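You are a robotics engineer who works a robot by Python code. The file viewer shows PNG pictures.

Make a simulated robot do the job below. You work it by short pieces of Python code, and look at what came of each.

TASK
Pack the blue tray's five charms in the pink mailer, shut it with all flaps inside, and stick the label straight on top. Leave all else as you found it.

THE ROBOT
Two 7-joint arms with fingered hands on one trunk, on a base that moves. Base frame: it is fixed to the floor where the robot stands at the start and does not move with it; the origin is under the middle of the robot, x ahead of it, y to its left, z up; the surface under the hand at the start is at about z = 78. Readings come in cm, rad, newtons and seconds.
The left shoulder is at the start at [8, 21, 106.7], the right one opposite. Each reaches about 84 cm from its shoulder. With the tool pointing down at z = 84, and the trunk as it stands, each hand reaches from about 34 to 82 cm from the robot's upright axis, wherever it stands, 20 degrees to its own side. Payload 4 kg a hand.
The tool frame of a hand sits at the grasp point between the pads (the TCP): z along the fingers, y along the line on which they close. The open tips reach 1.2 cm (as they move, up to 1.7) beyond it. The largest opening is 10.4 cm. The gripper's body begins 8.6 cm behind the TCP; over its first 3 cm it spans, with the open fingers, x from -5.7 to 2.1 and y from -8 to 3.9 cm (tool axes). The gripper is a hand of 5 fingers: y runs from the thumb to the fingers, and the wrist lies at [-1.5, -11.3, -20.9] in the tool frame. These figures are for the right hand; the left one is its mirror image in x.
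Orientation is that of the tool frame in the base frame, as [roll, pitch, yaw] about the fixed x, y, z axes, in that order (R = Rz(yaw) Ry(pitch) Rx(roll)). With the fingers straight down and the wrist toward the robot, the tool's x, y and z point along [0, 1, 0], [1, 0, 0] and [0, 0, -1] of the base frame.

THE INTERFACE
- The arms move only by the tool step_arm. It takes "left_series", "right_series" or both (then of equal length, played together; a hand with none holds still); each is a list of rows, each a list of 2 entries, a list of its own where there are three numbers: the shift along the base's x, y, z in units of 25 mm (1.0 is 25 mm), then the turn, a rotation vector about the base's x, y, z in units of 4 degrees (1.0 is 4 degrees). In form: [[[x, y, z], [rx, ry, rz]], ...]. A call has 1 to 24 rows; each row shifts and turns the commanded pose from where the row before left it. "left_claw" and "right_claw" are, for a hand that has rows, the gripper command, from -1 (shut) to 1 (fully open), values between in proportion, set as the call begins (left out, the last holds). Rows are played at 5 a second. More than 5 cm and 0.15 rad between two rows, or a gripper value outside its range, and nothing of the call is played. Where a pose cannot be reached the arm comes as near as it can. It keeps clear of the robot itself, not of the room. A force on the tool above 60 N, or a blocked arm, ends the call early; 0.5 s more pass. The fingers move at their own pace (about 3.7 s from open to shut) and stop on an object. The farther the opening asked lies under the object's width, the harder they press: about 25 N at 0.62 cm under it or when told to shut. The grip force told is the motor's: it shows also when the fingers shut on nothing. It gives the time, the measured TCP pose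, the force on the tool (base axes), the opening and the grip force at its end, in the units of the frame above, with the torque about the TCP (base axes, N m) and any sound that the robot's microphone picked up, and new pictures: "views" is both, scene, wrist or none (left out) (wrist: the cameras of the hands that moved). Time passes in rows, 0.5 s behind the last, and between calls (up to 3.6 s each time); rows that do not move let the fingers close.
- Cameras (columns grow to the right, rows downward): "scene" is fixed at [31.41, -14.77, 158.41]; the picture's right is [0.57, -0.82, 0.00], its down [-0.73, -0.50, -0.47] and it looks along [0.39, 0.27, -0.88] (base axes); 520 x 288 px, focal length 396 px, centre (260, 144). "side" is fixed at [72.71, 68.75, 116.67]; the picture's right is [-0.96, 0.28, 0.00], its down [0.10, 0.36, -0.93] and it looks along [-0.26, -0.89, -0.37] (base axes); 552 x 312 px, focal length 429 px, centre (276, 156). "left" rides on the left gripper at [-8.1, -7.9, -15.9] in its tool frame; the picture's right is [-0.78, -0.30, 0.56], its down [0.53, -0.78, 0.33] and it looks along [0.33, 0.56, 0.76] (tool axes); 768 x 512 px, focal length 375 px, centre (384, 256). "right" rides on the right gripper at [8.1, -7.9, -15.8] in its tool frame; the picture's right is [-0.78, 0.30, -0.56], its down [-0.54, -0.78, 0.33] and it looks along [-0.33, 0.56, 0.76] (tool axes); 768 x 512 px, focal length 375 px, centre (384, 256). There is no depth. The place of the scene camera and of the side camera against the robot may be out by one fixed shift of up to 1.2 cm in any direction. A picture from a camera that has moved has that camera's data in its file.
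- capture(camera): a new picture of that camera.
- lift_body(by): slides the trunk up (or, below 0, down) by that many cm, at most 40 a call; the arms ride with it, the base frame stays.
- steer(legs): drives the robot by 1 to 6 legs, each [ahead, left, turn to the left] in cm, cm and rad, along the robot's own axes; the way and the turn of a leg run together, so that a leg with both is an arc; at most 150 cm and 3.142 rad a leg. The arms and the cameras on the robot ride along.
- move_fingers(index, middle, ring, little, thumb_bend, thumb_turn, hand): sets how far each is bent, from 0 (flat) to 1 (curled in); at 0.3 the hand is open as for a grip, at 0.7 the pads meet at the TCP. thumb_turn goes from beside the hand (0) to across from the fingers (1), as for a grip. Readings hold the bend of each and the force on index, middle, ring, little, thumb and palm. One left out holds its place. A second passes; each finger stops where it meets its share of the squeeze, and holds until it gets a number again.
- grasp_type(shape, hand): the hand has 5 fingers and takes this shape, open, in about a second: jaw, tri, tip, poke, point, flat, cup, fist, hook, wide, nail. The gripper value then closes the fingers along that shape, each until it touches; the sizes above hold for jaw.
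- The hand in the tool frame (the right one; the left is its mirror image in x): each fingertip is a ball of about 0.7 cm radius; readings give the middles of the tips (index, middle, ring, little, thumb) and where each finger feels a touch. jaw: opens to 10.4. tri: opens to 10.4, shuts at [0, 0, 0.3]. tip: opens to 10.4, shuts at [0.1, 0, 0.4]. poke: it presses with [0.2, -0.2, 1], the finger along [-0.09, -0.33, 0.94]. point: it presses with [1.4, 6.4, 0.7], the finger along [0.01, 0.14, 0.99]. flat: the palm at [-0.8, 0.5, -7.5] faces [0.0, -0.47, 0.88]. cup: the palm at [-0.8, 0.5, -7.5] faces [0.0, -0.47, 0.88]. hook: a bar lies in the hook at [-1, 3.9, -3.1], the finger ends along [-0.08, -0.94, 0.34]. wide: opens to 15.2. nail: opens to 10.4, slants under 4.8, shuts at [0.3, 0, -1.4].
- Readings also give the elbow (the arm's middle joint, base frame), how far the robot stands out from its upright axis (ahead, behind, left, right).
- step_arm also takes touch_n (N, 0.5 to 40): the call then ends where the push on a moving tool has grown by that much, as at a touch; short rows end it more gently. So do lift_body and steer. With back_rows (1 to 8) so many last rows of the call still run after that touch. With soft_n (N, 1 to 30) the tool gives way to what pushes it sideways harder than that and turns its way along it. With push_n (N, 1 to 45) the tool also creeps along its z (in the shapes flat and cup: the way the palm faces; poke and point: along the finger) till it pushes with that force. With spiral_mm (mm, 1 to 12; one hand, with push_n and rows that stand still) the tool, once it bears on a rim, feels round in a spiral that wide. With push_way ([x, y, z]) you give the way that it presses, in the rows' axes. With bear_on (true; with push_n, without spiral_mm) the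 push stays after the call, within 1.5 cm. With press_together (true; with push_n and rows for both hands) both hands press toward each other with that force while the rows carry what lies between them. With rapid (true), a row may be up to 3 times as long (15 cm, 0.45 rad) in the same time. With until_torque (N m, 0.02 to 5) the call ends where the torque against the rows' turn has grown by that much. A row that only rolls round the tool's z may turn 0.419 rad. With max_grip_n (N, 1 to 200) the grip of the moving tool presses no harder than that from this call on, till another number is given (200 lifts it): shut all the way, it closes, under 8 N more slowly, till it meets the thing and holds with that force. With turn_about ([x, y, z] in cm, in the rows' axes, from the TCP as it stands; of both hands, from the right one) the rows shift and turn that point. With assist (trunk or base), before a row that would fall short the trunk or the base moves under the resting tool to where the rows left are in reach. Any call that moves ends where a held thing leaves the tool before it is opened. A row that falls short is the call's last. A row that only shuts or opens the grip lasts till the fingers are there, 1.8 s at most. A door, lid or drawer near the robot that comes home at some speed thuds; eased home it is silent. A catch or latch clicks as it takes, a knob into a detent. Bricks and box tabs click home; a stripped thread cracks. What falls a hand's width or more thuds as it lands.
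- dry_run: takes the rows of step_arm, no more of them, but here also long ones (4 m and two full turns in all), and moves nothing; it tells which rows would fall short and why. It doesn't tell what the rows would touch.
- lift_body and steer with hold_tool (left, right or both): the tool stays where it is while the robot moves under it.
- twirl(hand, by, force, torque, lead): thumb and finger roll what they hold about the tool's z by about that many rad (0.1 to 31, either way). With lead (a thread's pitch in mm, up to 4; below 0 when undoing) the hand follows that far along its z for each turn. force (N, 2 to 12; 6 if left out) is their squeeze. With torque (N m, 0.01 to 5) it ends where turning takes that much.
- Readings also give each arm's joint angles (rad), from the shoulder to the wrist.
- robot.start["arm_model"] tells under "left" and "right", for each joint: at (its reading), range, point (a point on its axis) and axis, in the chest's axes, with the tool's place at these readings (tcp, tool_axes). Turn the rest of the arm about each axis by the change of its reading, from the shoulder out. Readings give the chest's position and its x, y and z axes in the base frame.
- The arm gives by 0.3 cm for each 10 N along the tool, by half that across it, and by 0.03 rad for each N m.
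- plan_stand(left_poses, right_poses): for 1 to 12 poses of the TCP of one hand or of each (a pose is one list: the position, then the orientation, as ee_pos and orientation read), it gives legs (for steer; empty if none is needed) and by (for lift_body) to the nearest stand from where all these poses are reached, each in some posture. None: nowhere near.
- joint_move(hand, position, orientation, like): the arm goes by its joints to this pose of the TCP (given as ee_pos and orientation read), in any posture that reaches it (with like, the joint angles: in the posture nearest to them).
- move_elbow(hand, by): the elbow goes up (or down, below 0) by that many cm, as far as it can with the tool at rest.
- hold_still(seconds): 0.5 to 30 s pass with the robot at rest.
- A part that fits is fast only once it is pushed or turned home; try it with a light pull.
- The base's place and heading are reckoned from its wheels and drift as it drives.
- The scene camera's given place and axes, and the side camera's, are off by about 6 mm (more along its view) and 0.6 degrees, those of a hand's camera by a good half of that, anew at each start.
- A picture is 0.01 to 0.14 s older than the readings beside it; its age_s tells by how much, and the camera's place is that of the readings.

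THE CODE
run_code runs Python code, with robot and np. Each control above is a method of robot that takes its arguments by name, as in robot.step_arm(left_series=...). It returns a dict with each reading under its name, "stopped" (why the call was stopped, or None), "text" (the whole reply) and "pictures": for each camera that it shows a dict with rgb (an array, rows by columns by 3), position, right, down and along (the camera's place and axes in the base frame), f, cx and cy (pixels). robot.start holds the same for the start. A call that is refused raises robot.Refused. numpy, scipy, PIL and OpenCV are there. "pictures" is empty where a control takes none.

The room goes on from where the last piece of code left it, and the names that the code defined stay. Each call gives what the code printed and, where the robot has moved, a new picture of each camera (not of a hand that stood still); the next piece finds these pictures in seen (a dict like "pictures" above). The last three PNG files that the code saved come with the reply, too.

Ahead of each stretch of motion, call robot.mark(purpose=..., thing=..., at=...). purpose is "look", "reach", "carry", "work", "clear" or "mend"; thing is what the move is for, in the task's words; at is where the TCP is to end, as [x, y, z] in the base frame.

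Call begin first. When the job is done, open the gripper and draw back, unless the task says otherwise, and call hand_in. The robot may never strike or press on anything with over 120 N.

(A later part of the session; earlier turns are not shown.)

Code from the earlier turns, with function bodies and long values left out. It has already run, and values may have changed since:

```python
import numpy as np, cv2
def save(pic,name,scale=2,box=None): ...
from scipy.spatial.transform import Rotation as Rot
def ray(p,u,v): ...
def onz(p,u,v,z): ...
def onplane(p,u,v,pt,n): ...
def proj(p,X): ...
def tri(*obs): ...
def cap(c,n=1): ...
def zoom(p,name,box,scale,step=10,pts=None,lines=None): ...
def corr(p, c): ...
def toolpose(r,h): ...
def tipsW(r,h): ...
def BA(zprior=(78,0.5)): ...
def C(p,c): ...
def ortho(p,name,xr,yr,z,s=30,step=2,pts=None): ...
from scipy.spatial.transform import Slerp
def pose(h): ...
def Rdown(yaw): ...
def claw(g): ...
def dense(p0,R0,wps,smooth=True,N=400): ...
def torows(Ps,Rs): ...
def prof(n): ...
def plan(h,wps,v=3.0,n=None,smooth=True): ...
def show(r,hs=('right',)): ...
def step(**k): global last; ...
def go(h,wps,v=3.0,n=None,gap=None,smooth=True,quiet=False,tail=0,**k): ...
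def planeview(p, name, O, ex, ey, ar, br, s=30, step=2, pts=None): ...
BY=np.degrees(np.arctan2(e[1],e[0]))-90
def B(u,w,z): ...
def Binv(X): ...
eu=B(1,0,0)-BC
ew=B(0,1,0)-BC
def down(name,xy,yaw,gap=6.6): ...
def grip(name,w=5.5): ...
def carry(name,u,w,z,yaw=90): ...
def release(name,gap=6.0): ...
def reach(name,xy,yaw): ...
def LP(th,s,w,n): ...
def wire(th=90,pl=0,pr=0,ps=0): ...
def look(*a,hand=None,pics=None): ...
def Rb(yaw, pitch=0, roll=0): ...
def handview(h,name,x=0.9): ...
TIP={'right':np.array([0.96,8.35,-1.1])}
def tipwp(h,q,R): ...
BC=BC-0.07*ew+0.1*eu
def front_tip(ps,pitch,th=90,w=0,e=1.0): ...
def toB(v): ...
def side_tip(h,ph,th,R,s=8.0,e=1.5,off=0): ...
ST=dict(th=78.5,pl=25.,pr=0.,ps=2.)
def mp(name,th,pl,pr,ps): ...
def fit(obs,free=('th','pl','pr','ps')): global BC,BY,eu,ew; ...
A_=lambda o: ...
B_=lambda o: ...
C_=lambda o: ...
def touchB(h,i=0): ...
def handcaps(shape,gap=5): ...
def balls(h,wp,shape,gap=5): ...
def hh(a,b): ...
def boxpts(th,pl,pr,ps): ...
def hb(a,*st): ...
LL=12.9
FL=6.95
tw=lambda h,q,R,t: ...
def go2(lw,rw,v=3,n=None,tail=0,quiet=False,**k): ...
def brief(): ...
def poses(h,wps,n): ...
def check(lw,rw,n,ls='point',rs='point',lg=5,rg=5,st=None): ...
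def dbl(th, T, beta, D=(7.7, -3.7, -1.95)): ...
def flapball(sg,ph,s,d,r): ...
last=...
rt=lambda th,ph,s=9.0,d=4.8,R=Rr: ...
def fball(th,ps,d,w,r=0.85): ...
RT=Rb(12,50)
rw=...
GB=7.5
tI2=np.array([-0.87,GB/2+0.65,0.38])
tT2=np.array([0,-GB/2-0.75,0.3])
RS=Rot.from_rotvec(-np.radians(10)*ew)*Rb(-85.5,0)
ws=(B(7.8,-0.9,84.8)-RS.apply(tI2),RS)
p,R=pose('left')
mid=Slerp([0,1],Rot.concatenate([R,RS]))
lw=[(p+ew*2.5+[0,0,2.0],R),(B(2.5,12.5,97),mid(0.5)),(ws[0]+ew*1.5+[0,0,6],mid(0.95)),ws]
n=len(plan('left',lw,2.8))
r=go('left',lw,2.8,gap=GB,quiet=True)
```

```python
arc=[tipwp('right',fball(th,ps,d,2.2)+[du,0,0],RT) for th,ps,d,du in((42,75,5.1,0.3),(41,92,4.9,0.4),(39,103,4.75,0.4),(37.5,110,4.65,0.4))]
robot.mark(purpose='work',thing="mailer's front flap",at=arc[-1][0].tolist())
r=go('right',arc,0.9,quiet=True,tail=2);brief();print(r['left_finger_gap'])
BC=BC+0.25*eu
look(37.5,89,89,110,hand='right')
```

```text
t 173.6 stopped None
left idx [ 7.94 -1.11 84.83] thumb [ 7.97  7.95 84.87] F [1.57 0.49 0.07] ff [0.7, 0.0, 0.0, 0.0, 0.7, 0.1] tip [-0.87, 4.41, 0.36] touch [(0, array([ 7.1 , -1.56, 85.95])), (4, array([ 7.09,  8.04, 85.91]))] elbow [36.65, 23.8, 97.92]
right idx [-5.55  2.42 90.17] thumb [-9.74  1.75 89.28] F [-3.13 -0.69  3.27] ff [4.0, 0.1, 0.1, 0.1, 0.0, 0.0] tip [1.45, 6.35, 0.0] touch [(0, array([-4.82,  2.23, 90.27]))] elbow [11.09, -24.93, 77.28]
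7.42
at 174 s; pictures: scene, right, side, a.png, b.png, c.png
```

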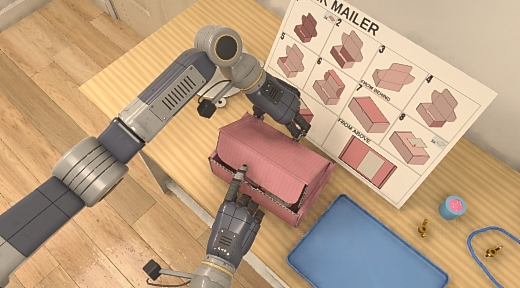

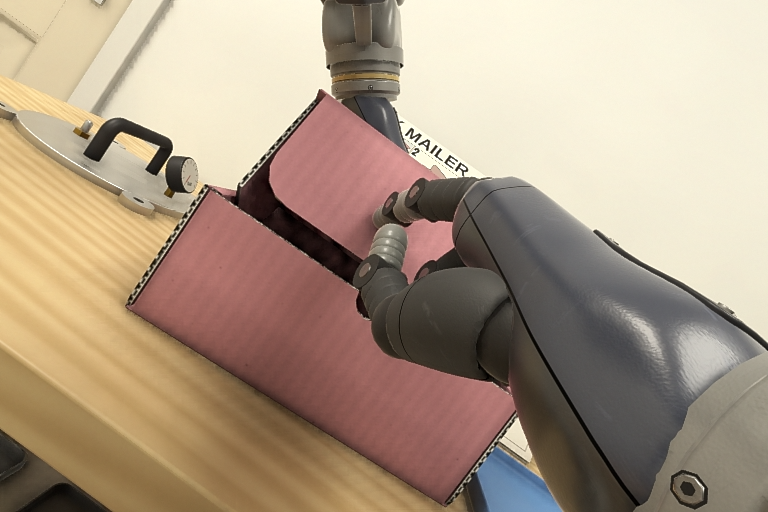

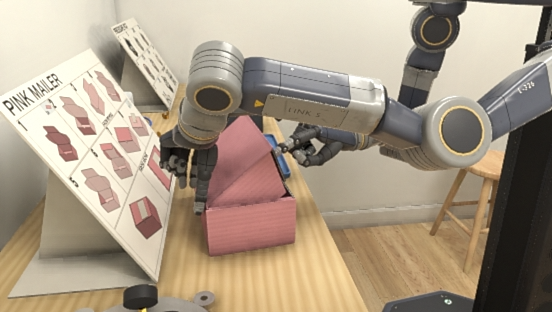

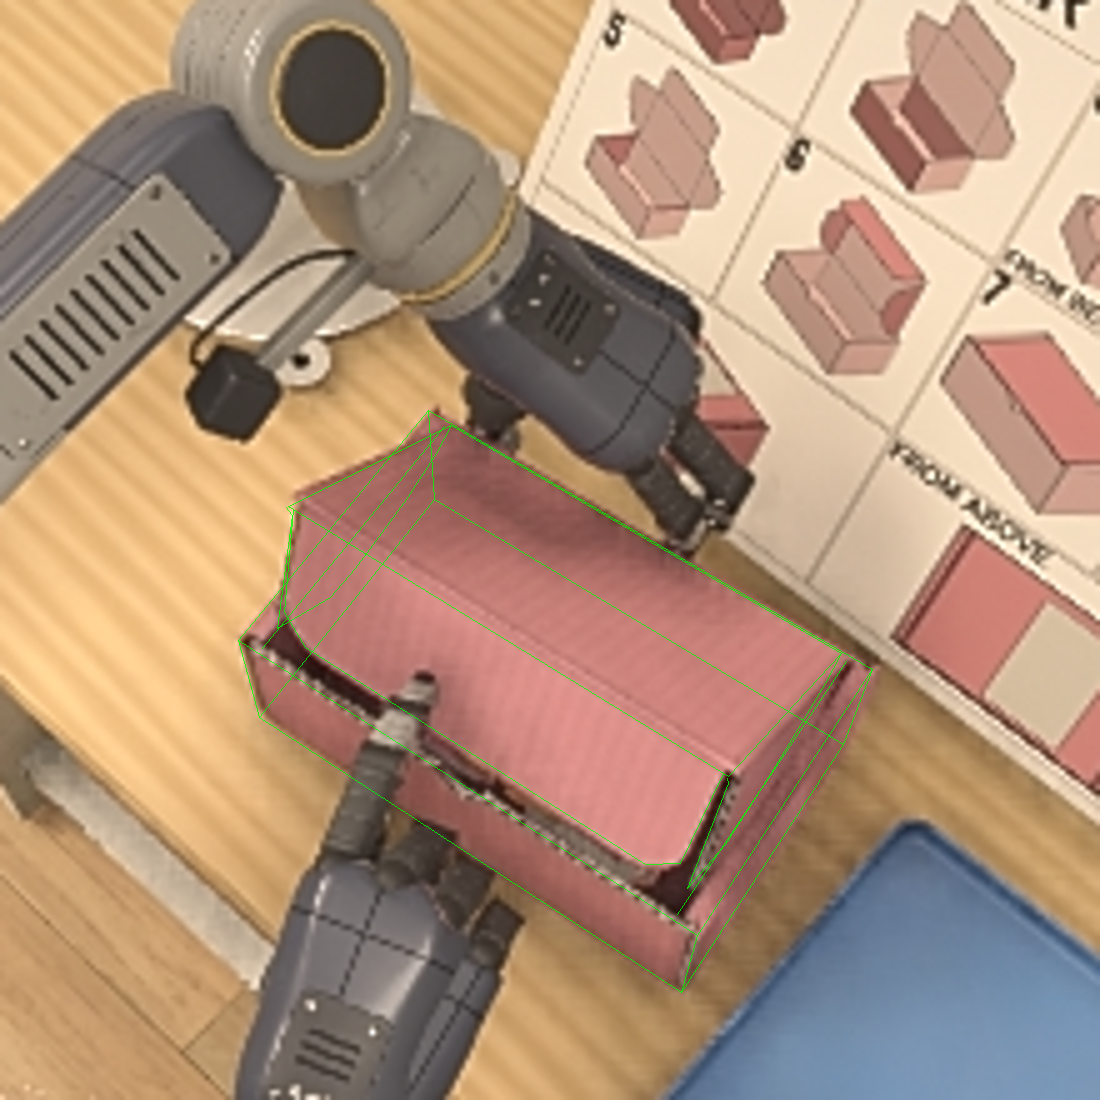

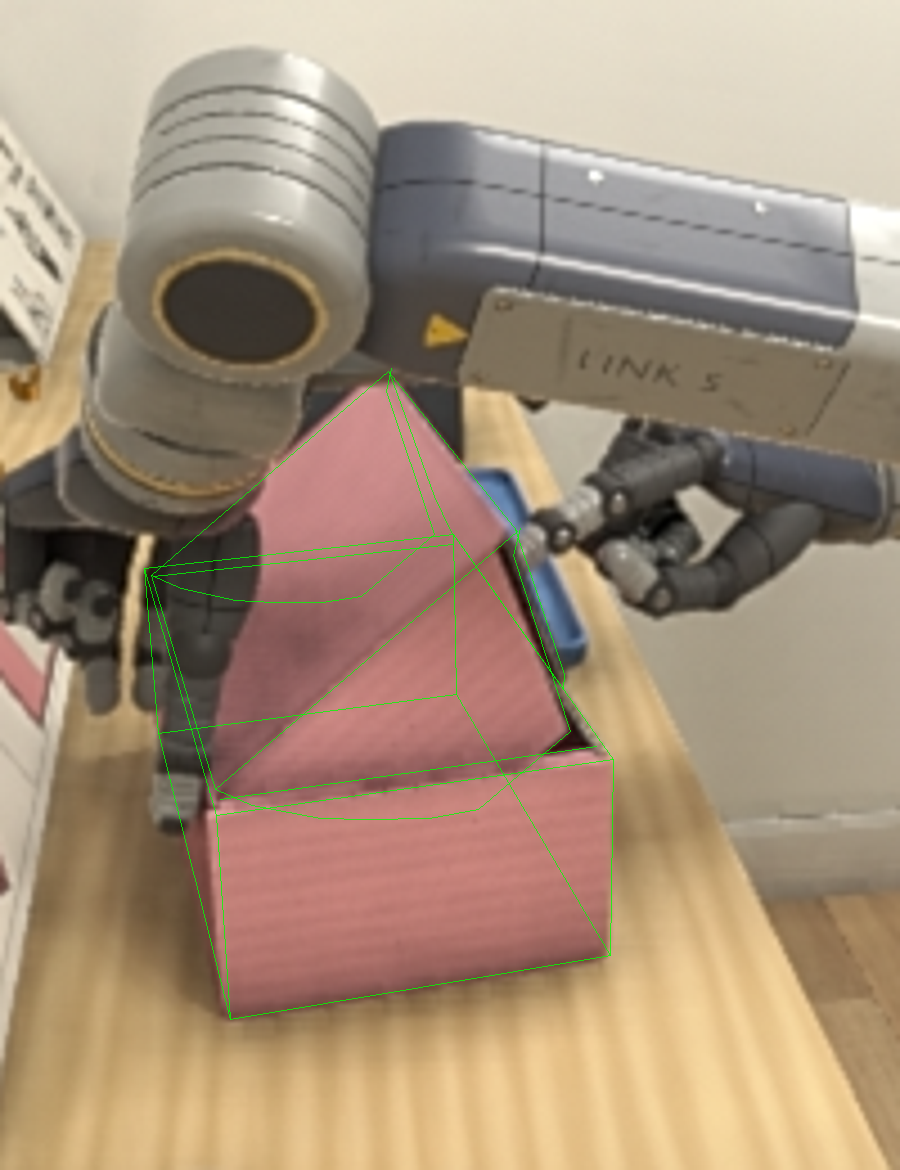

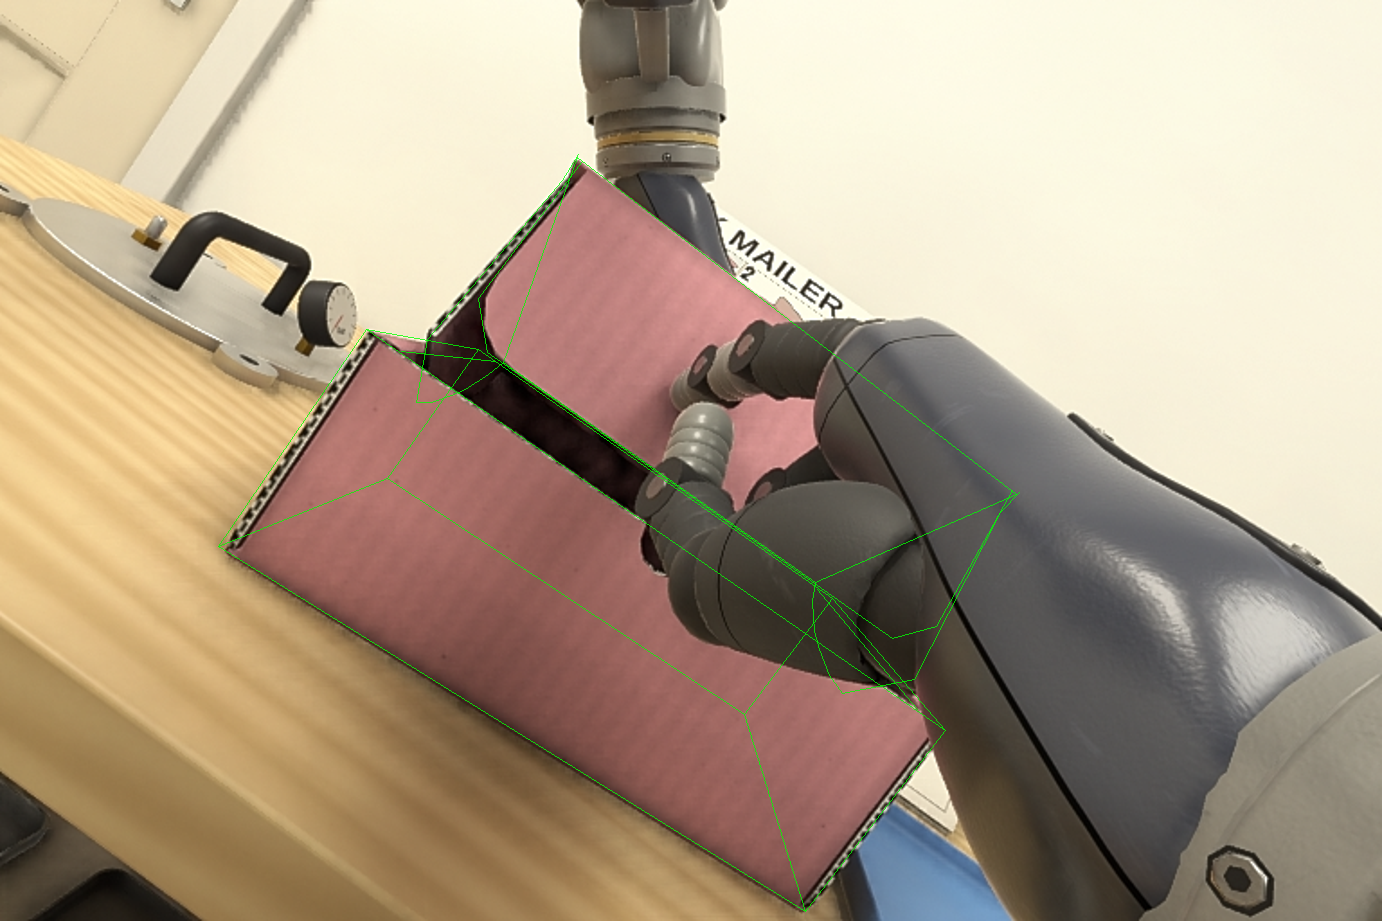

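```python
import inspect
print(ST, BC, BY)
brief()
```

```text
{'th': 42.0, 'pl': 89.0, 'pr': 89.0, 'ps': 60.0} [60.2   2.67  0.  ] 0.11338862752058218
t 173.6 stopped None
left idx [ 7.69 -1.11 84.83] thumb [ 7.72  7.95 84.87] F [1.57 0.49 0.07] ff [0.7, 0.0, 0.0, 0.0, 0.7, 0.1] tip [-0.87, 4.41, 0.36] touch [(0, array([ 6.85, -1.56, 85.95])), (4, array([ 6.84,  8.04, 85.91]))] elbow [36.65, 23.8, 97.92]
right idx [-5.8   2.42 90.17] thumb [-9.99  1.75 89.28] F [-3.13 -0.69  3.27] ff [4.0, 0.1, 0.1, 0.1, 0.0, 0.0] tip [1.45, 6.35, 0.0] touch [(0, array([-5.07,  2.23, 90.27]))] elbow [11.09, -24.93, 77.28]
at 174 s; pictures: none, as the robot has not moved
```

```python
look(38,89,89,110,hand='right')
print(TIP, RT.as_euler('xyz'), pose('right'), pose('left'))
```

```text
{'right': array([1.35, 6.3 , 0.  ]), 'left': array([-1.35,  6.28,  0.  ])} [2.27 0.   1.78] (array([50.76,  2.8 , 85.27]), Rotation.from_matrix(array([[-0.22,  0.62,  0.75],
                            [ 0.98,  0.14,  0.17],
                            [ 0.  ,  0.77, -0.64]]))) (array([68.32,  6.05, 85.25]), Rotation.from_matrix(array([[ 0.98,  0.08,  0.17],
                            [ 0.08, -1.  , -0.  ],
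                            [ 0.17,  0.02, -0.99]])))
at 174 s; pictures: a.png, b.png, c.png
```

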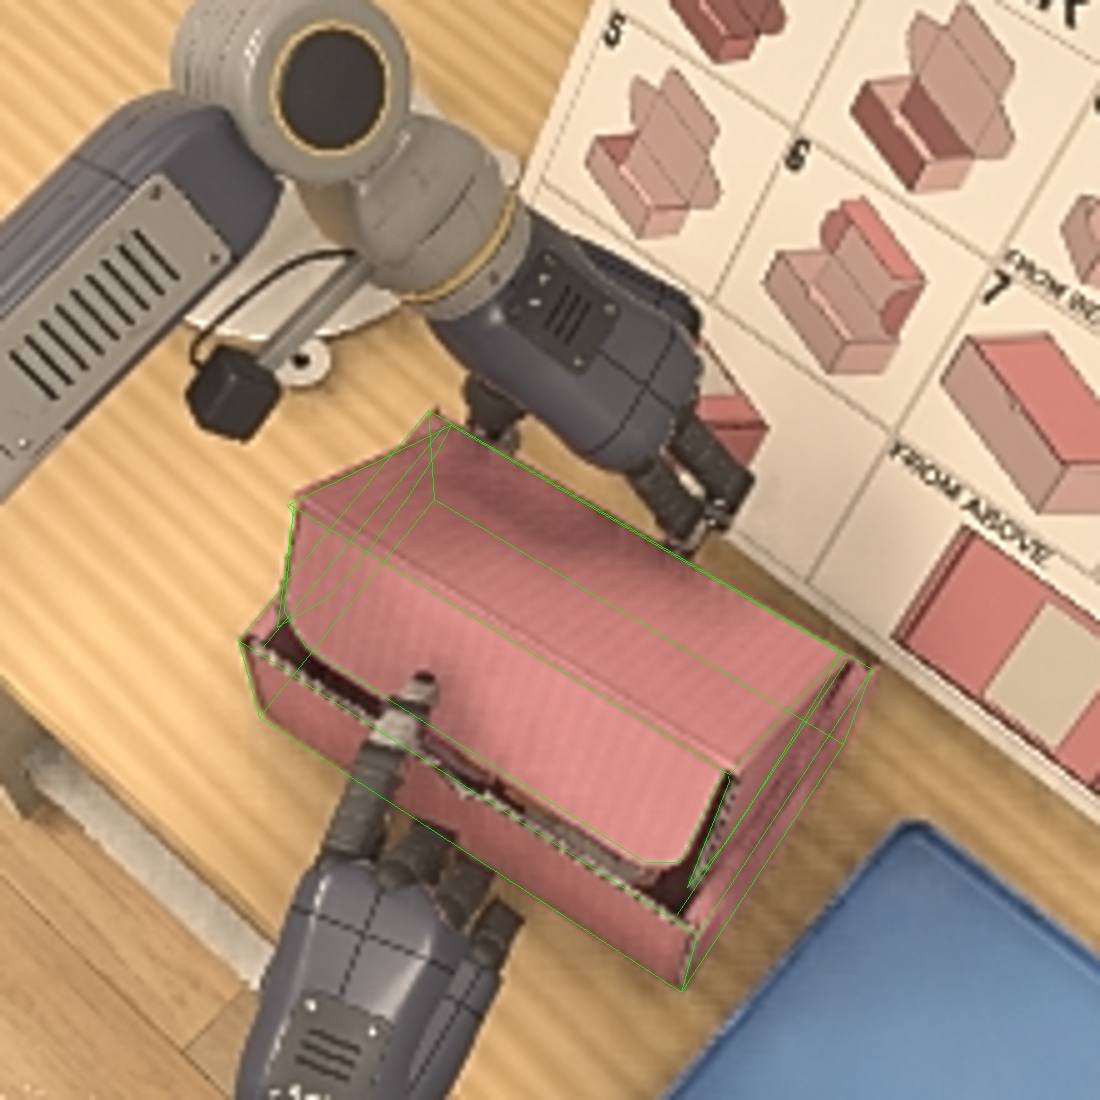

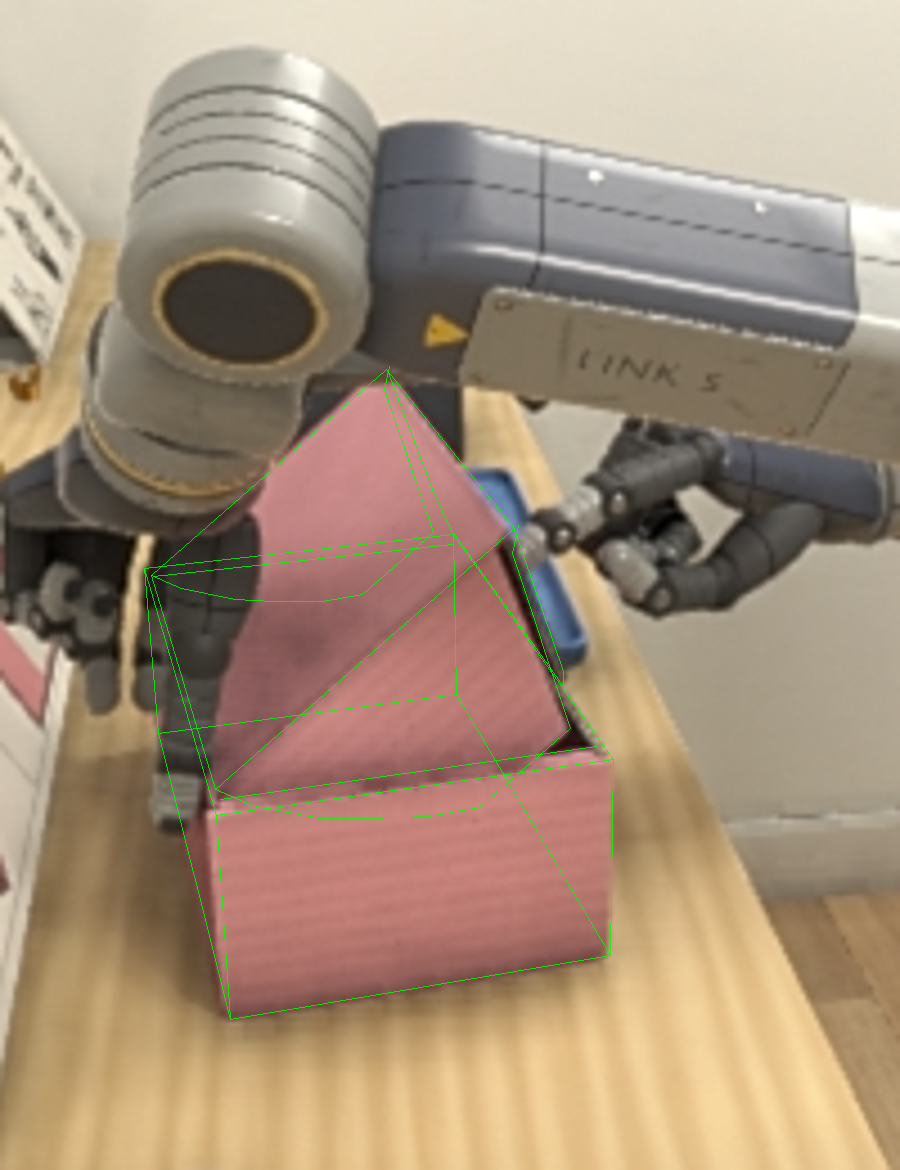

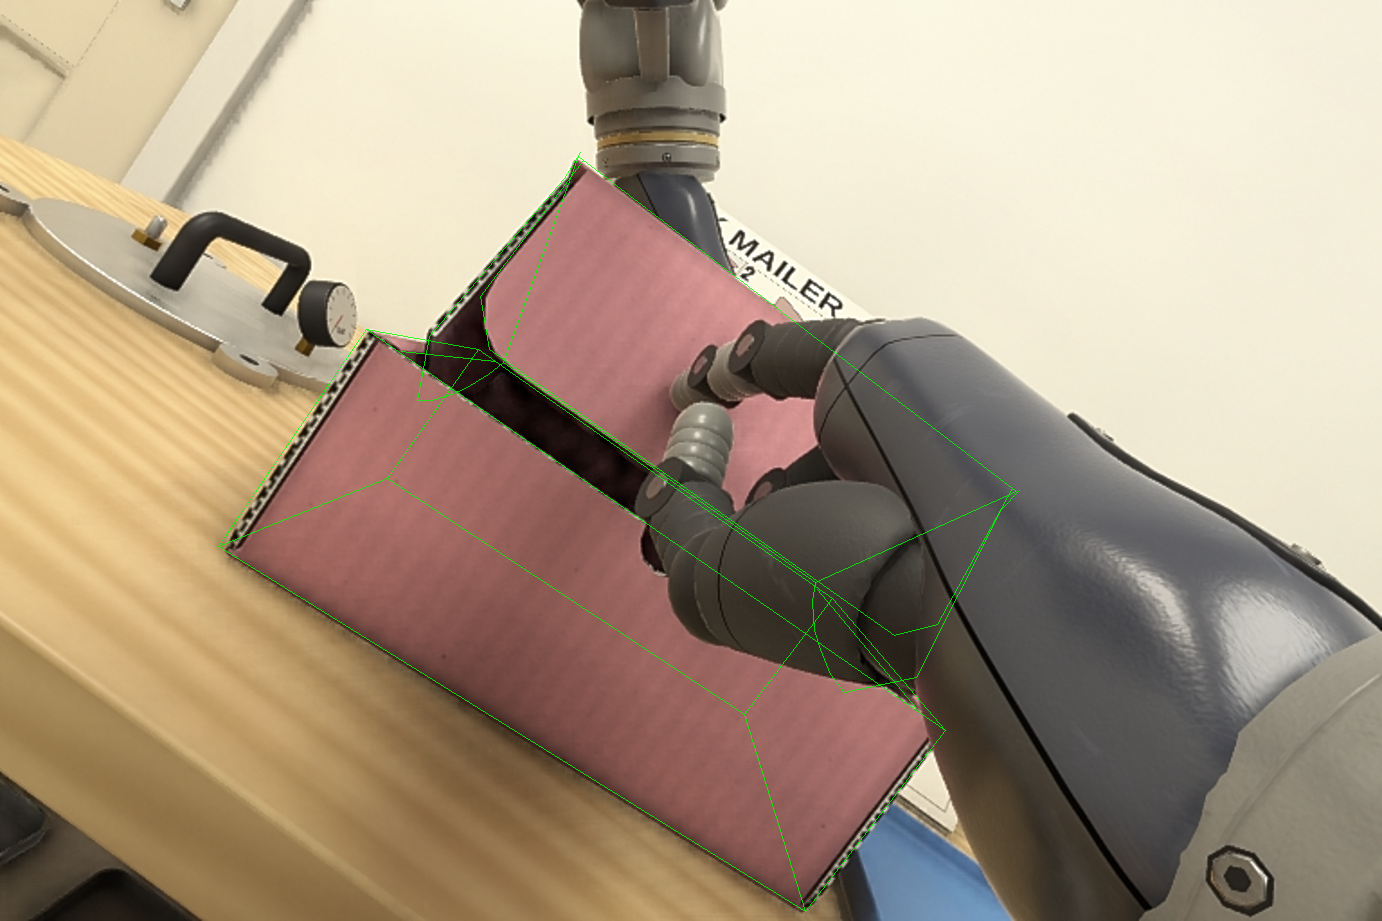

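```python
off=np.array([0.15,0,0])
wp=[tipwp('right',fball(th,ps,d,2.3)+off,RT) for th,ps,d in[(35,112,4.55),(30,113,4.5),(25.5,112,4.45)]]
for th,ps,d in[(38,110,4.6),(35,112,4.55),(30,113,4.5),(25.5,112,4.45)]: print(fball(th,ps,d,2.3)+off, fball(th,ps,FL,0,0))
print(Binv(pose('right')[0]+RT.apply(TIP['right'])))
robot.mark(purpose='work',thing='front flap of the pink mailer',at=list(map(float,wp[-1][0])))
go('right',wp,n=8,quiet=True);brief()
look(26,89,89,112,hand='right')
```

```text
[-5.75  2.3  90.03] [-5.81  0.   87.53]
[-5.77  2.3  89.36] [-5.63  0.   86.83]
[-5.91  2.3  88.29] [-5.52  0.   85.75]
[-6.11  2.3  87.36] [-5.57  0.   84.82]
[-5.76  2.31 90.1 ]
t 175.8 stopped None
left idx [ 7.71 -1.09 84.8 ] thumb [ 7.74  7.97 84.86] F [ 1.  -0.8  1. ] ff [0.6, 0.0, 0.0, 0.1, 0.1, 0.0] tip [-0.87, 4.41, 0.36] touch [(0, array([ 6.74, -1.43, 85.96]))] elbow [36.99, 23.47, 97.8]
right idx [-5.86  2.32 87.04] thumb [-10.1    1.79  86.34] F [ 0.9 -0.8  0.9] ff [0.0, 0.1, 0.0, 0.0, 0.0, 0.0] tip [1.35, 6.28, 0.06] touch [] elbow [7.53, -23.21, 76.62]
at 176 s; pictures: scene, right, side, a.png, b.png, c.png
```

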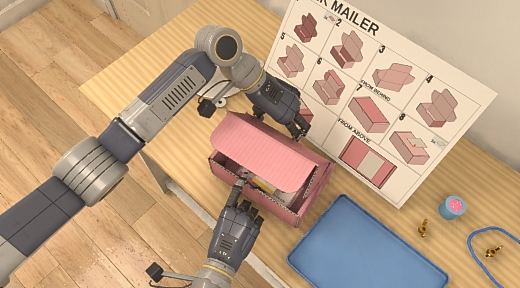

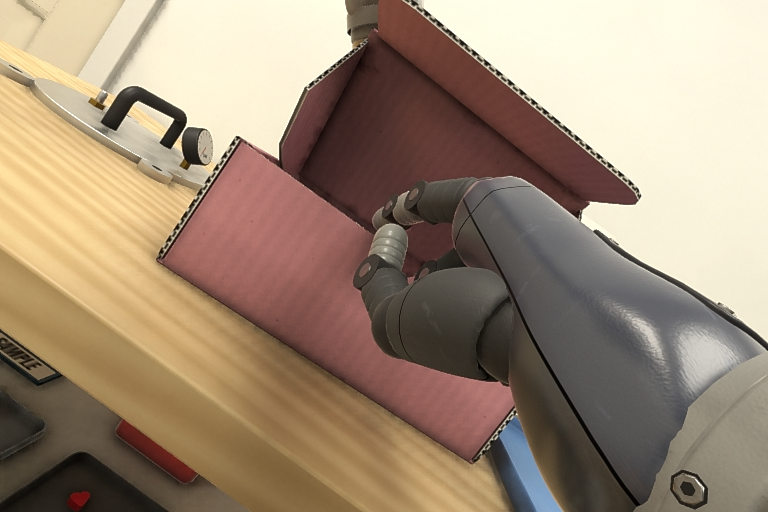

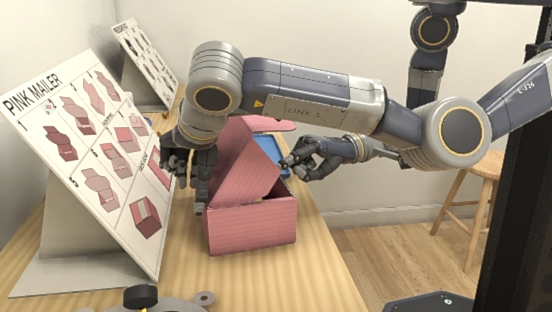

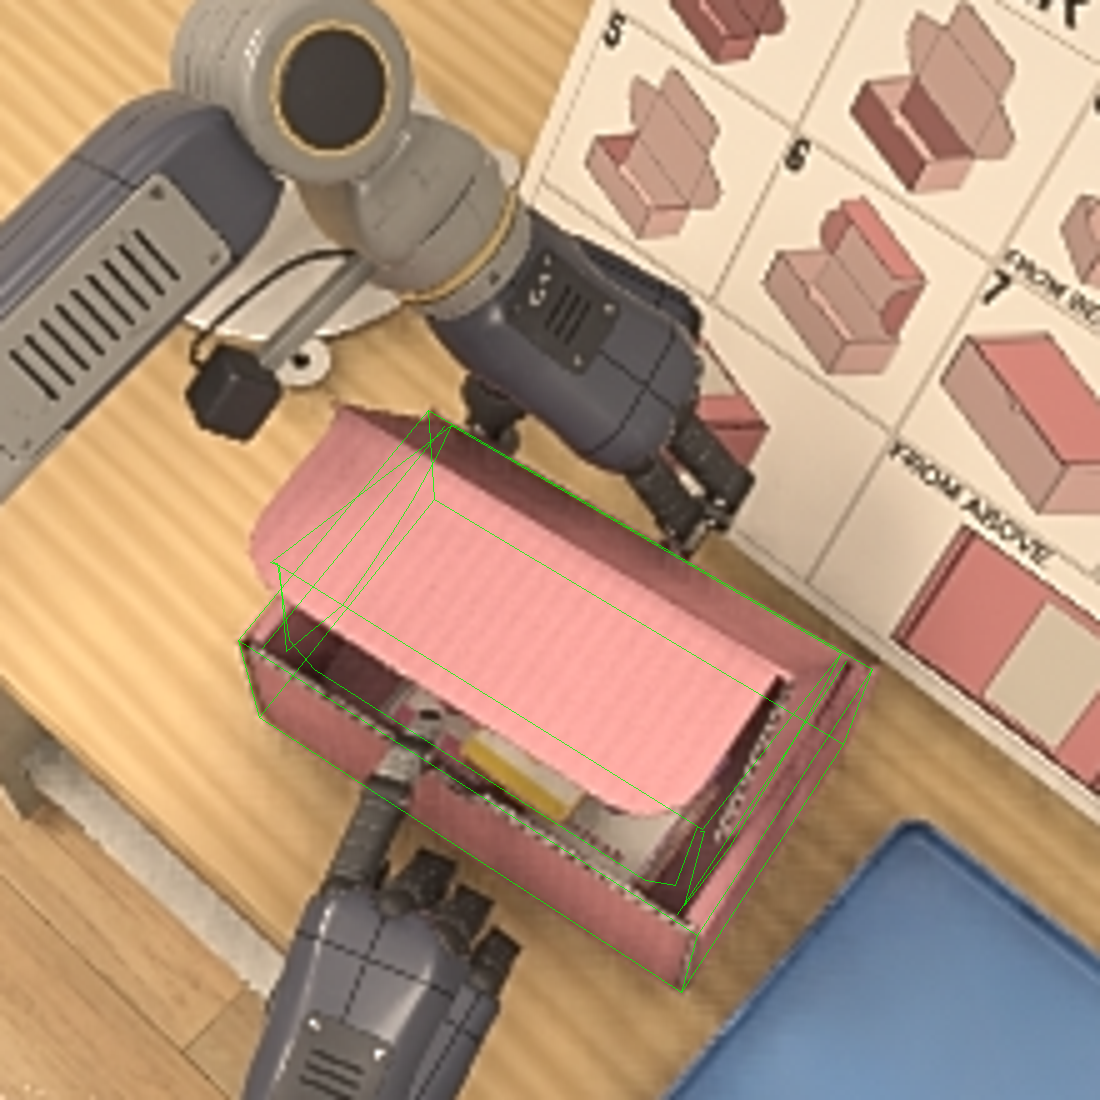

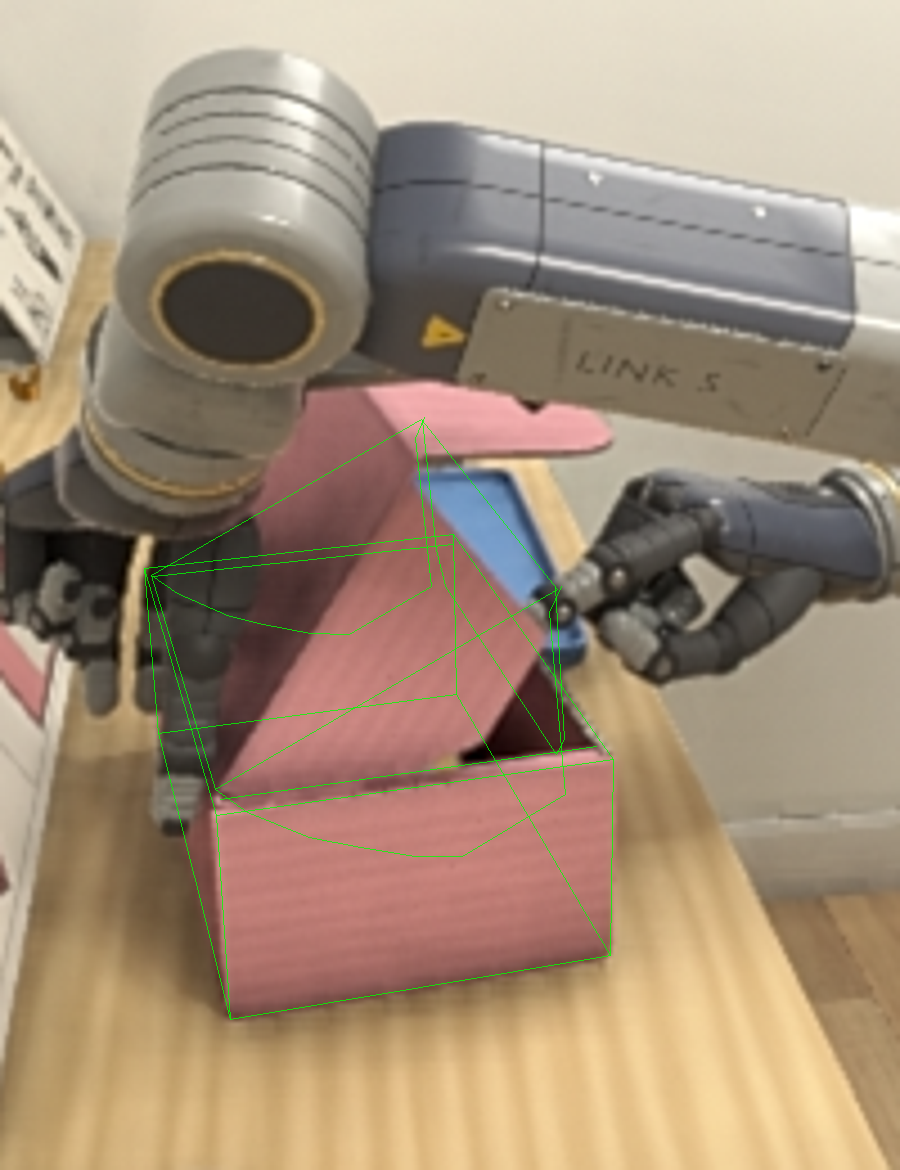

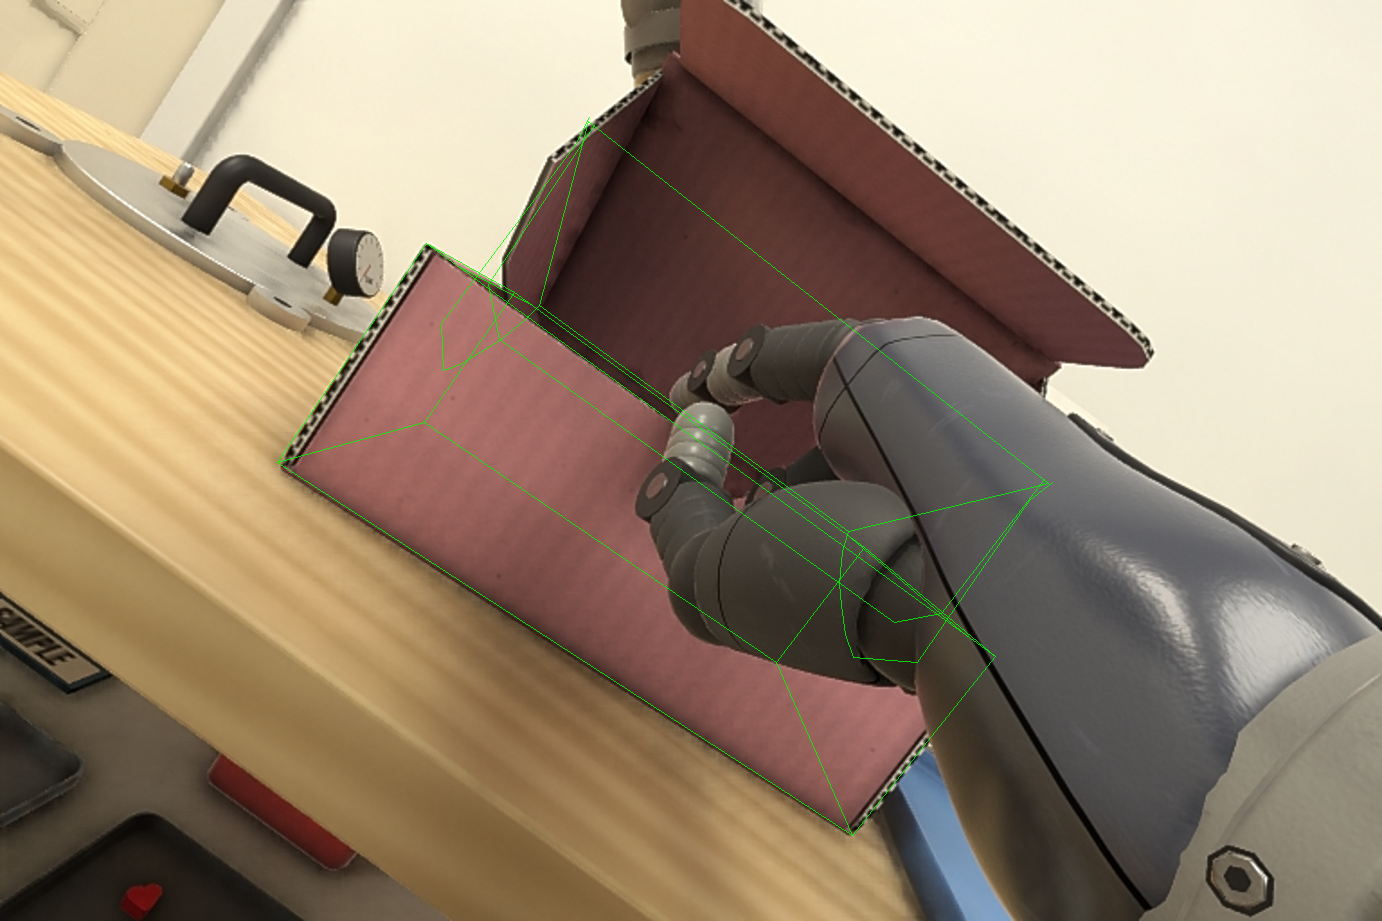

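```python
look(57,88,88,55,hand='right')
show(last,('left','right')); print(tI2,tT2)
```

```text
t 175.8 stopped: None
left pos [68.34, 6.07, 85.23] ori [3.125, -0.17, 0.086] F [1.0, -0.8, 1.0] gap 7.36 grip 0.0 ff [0.6, 0.0, 0.0, 0.1, 0.1, 0.0]
   tips [[-0.87, 4.41, 0.36], [0.94, 4.38, 0.39], [2.47, -0.77, -5.6], [3.59, -0.84, -6.25], [-0.08, -4.61, 0.29]] elbow [36.99, 23.47, 97.8] q [0.056, 1.332, -0.475, 0.511, 1.072, -1.456, -1.339]
right pos [50.55, 2.82, 82.32] ori [2.283, -0.002, 1.777] F [0.9, -0.8, 0.9] gap 0.02 grip 0.0 ff [0.0, 0.1, 0.0, 0.0, 0.0, 0.0]
   tips [[1.35, 6.28, 0.06], [-1.0, -0.71, -5.87], [-2.47, -1.08, -6.28], [-3.71, -1.02, -6.76], [1.69, 2.97, -2.7]] elbow [7.53, -23.21, 76.62] q [0.583, 0.047, -1.34, 1.861, -0.997, -0.663, 0.977]
  > left_touch: [[-1.65, 4.69, -0.95], -, -, -, -]
  > right joints allow a turn about the tool's z of: [3.84, 0.0]
[-0.87  4.4   0.38] [ 0.  -4.5  0.3]
at 176 s; pictures: a.png, b.png, c.png
```

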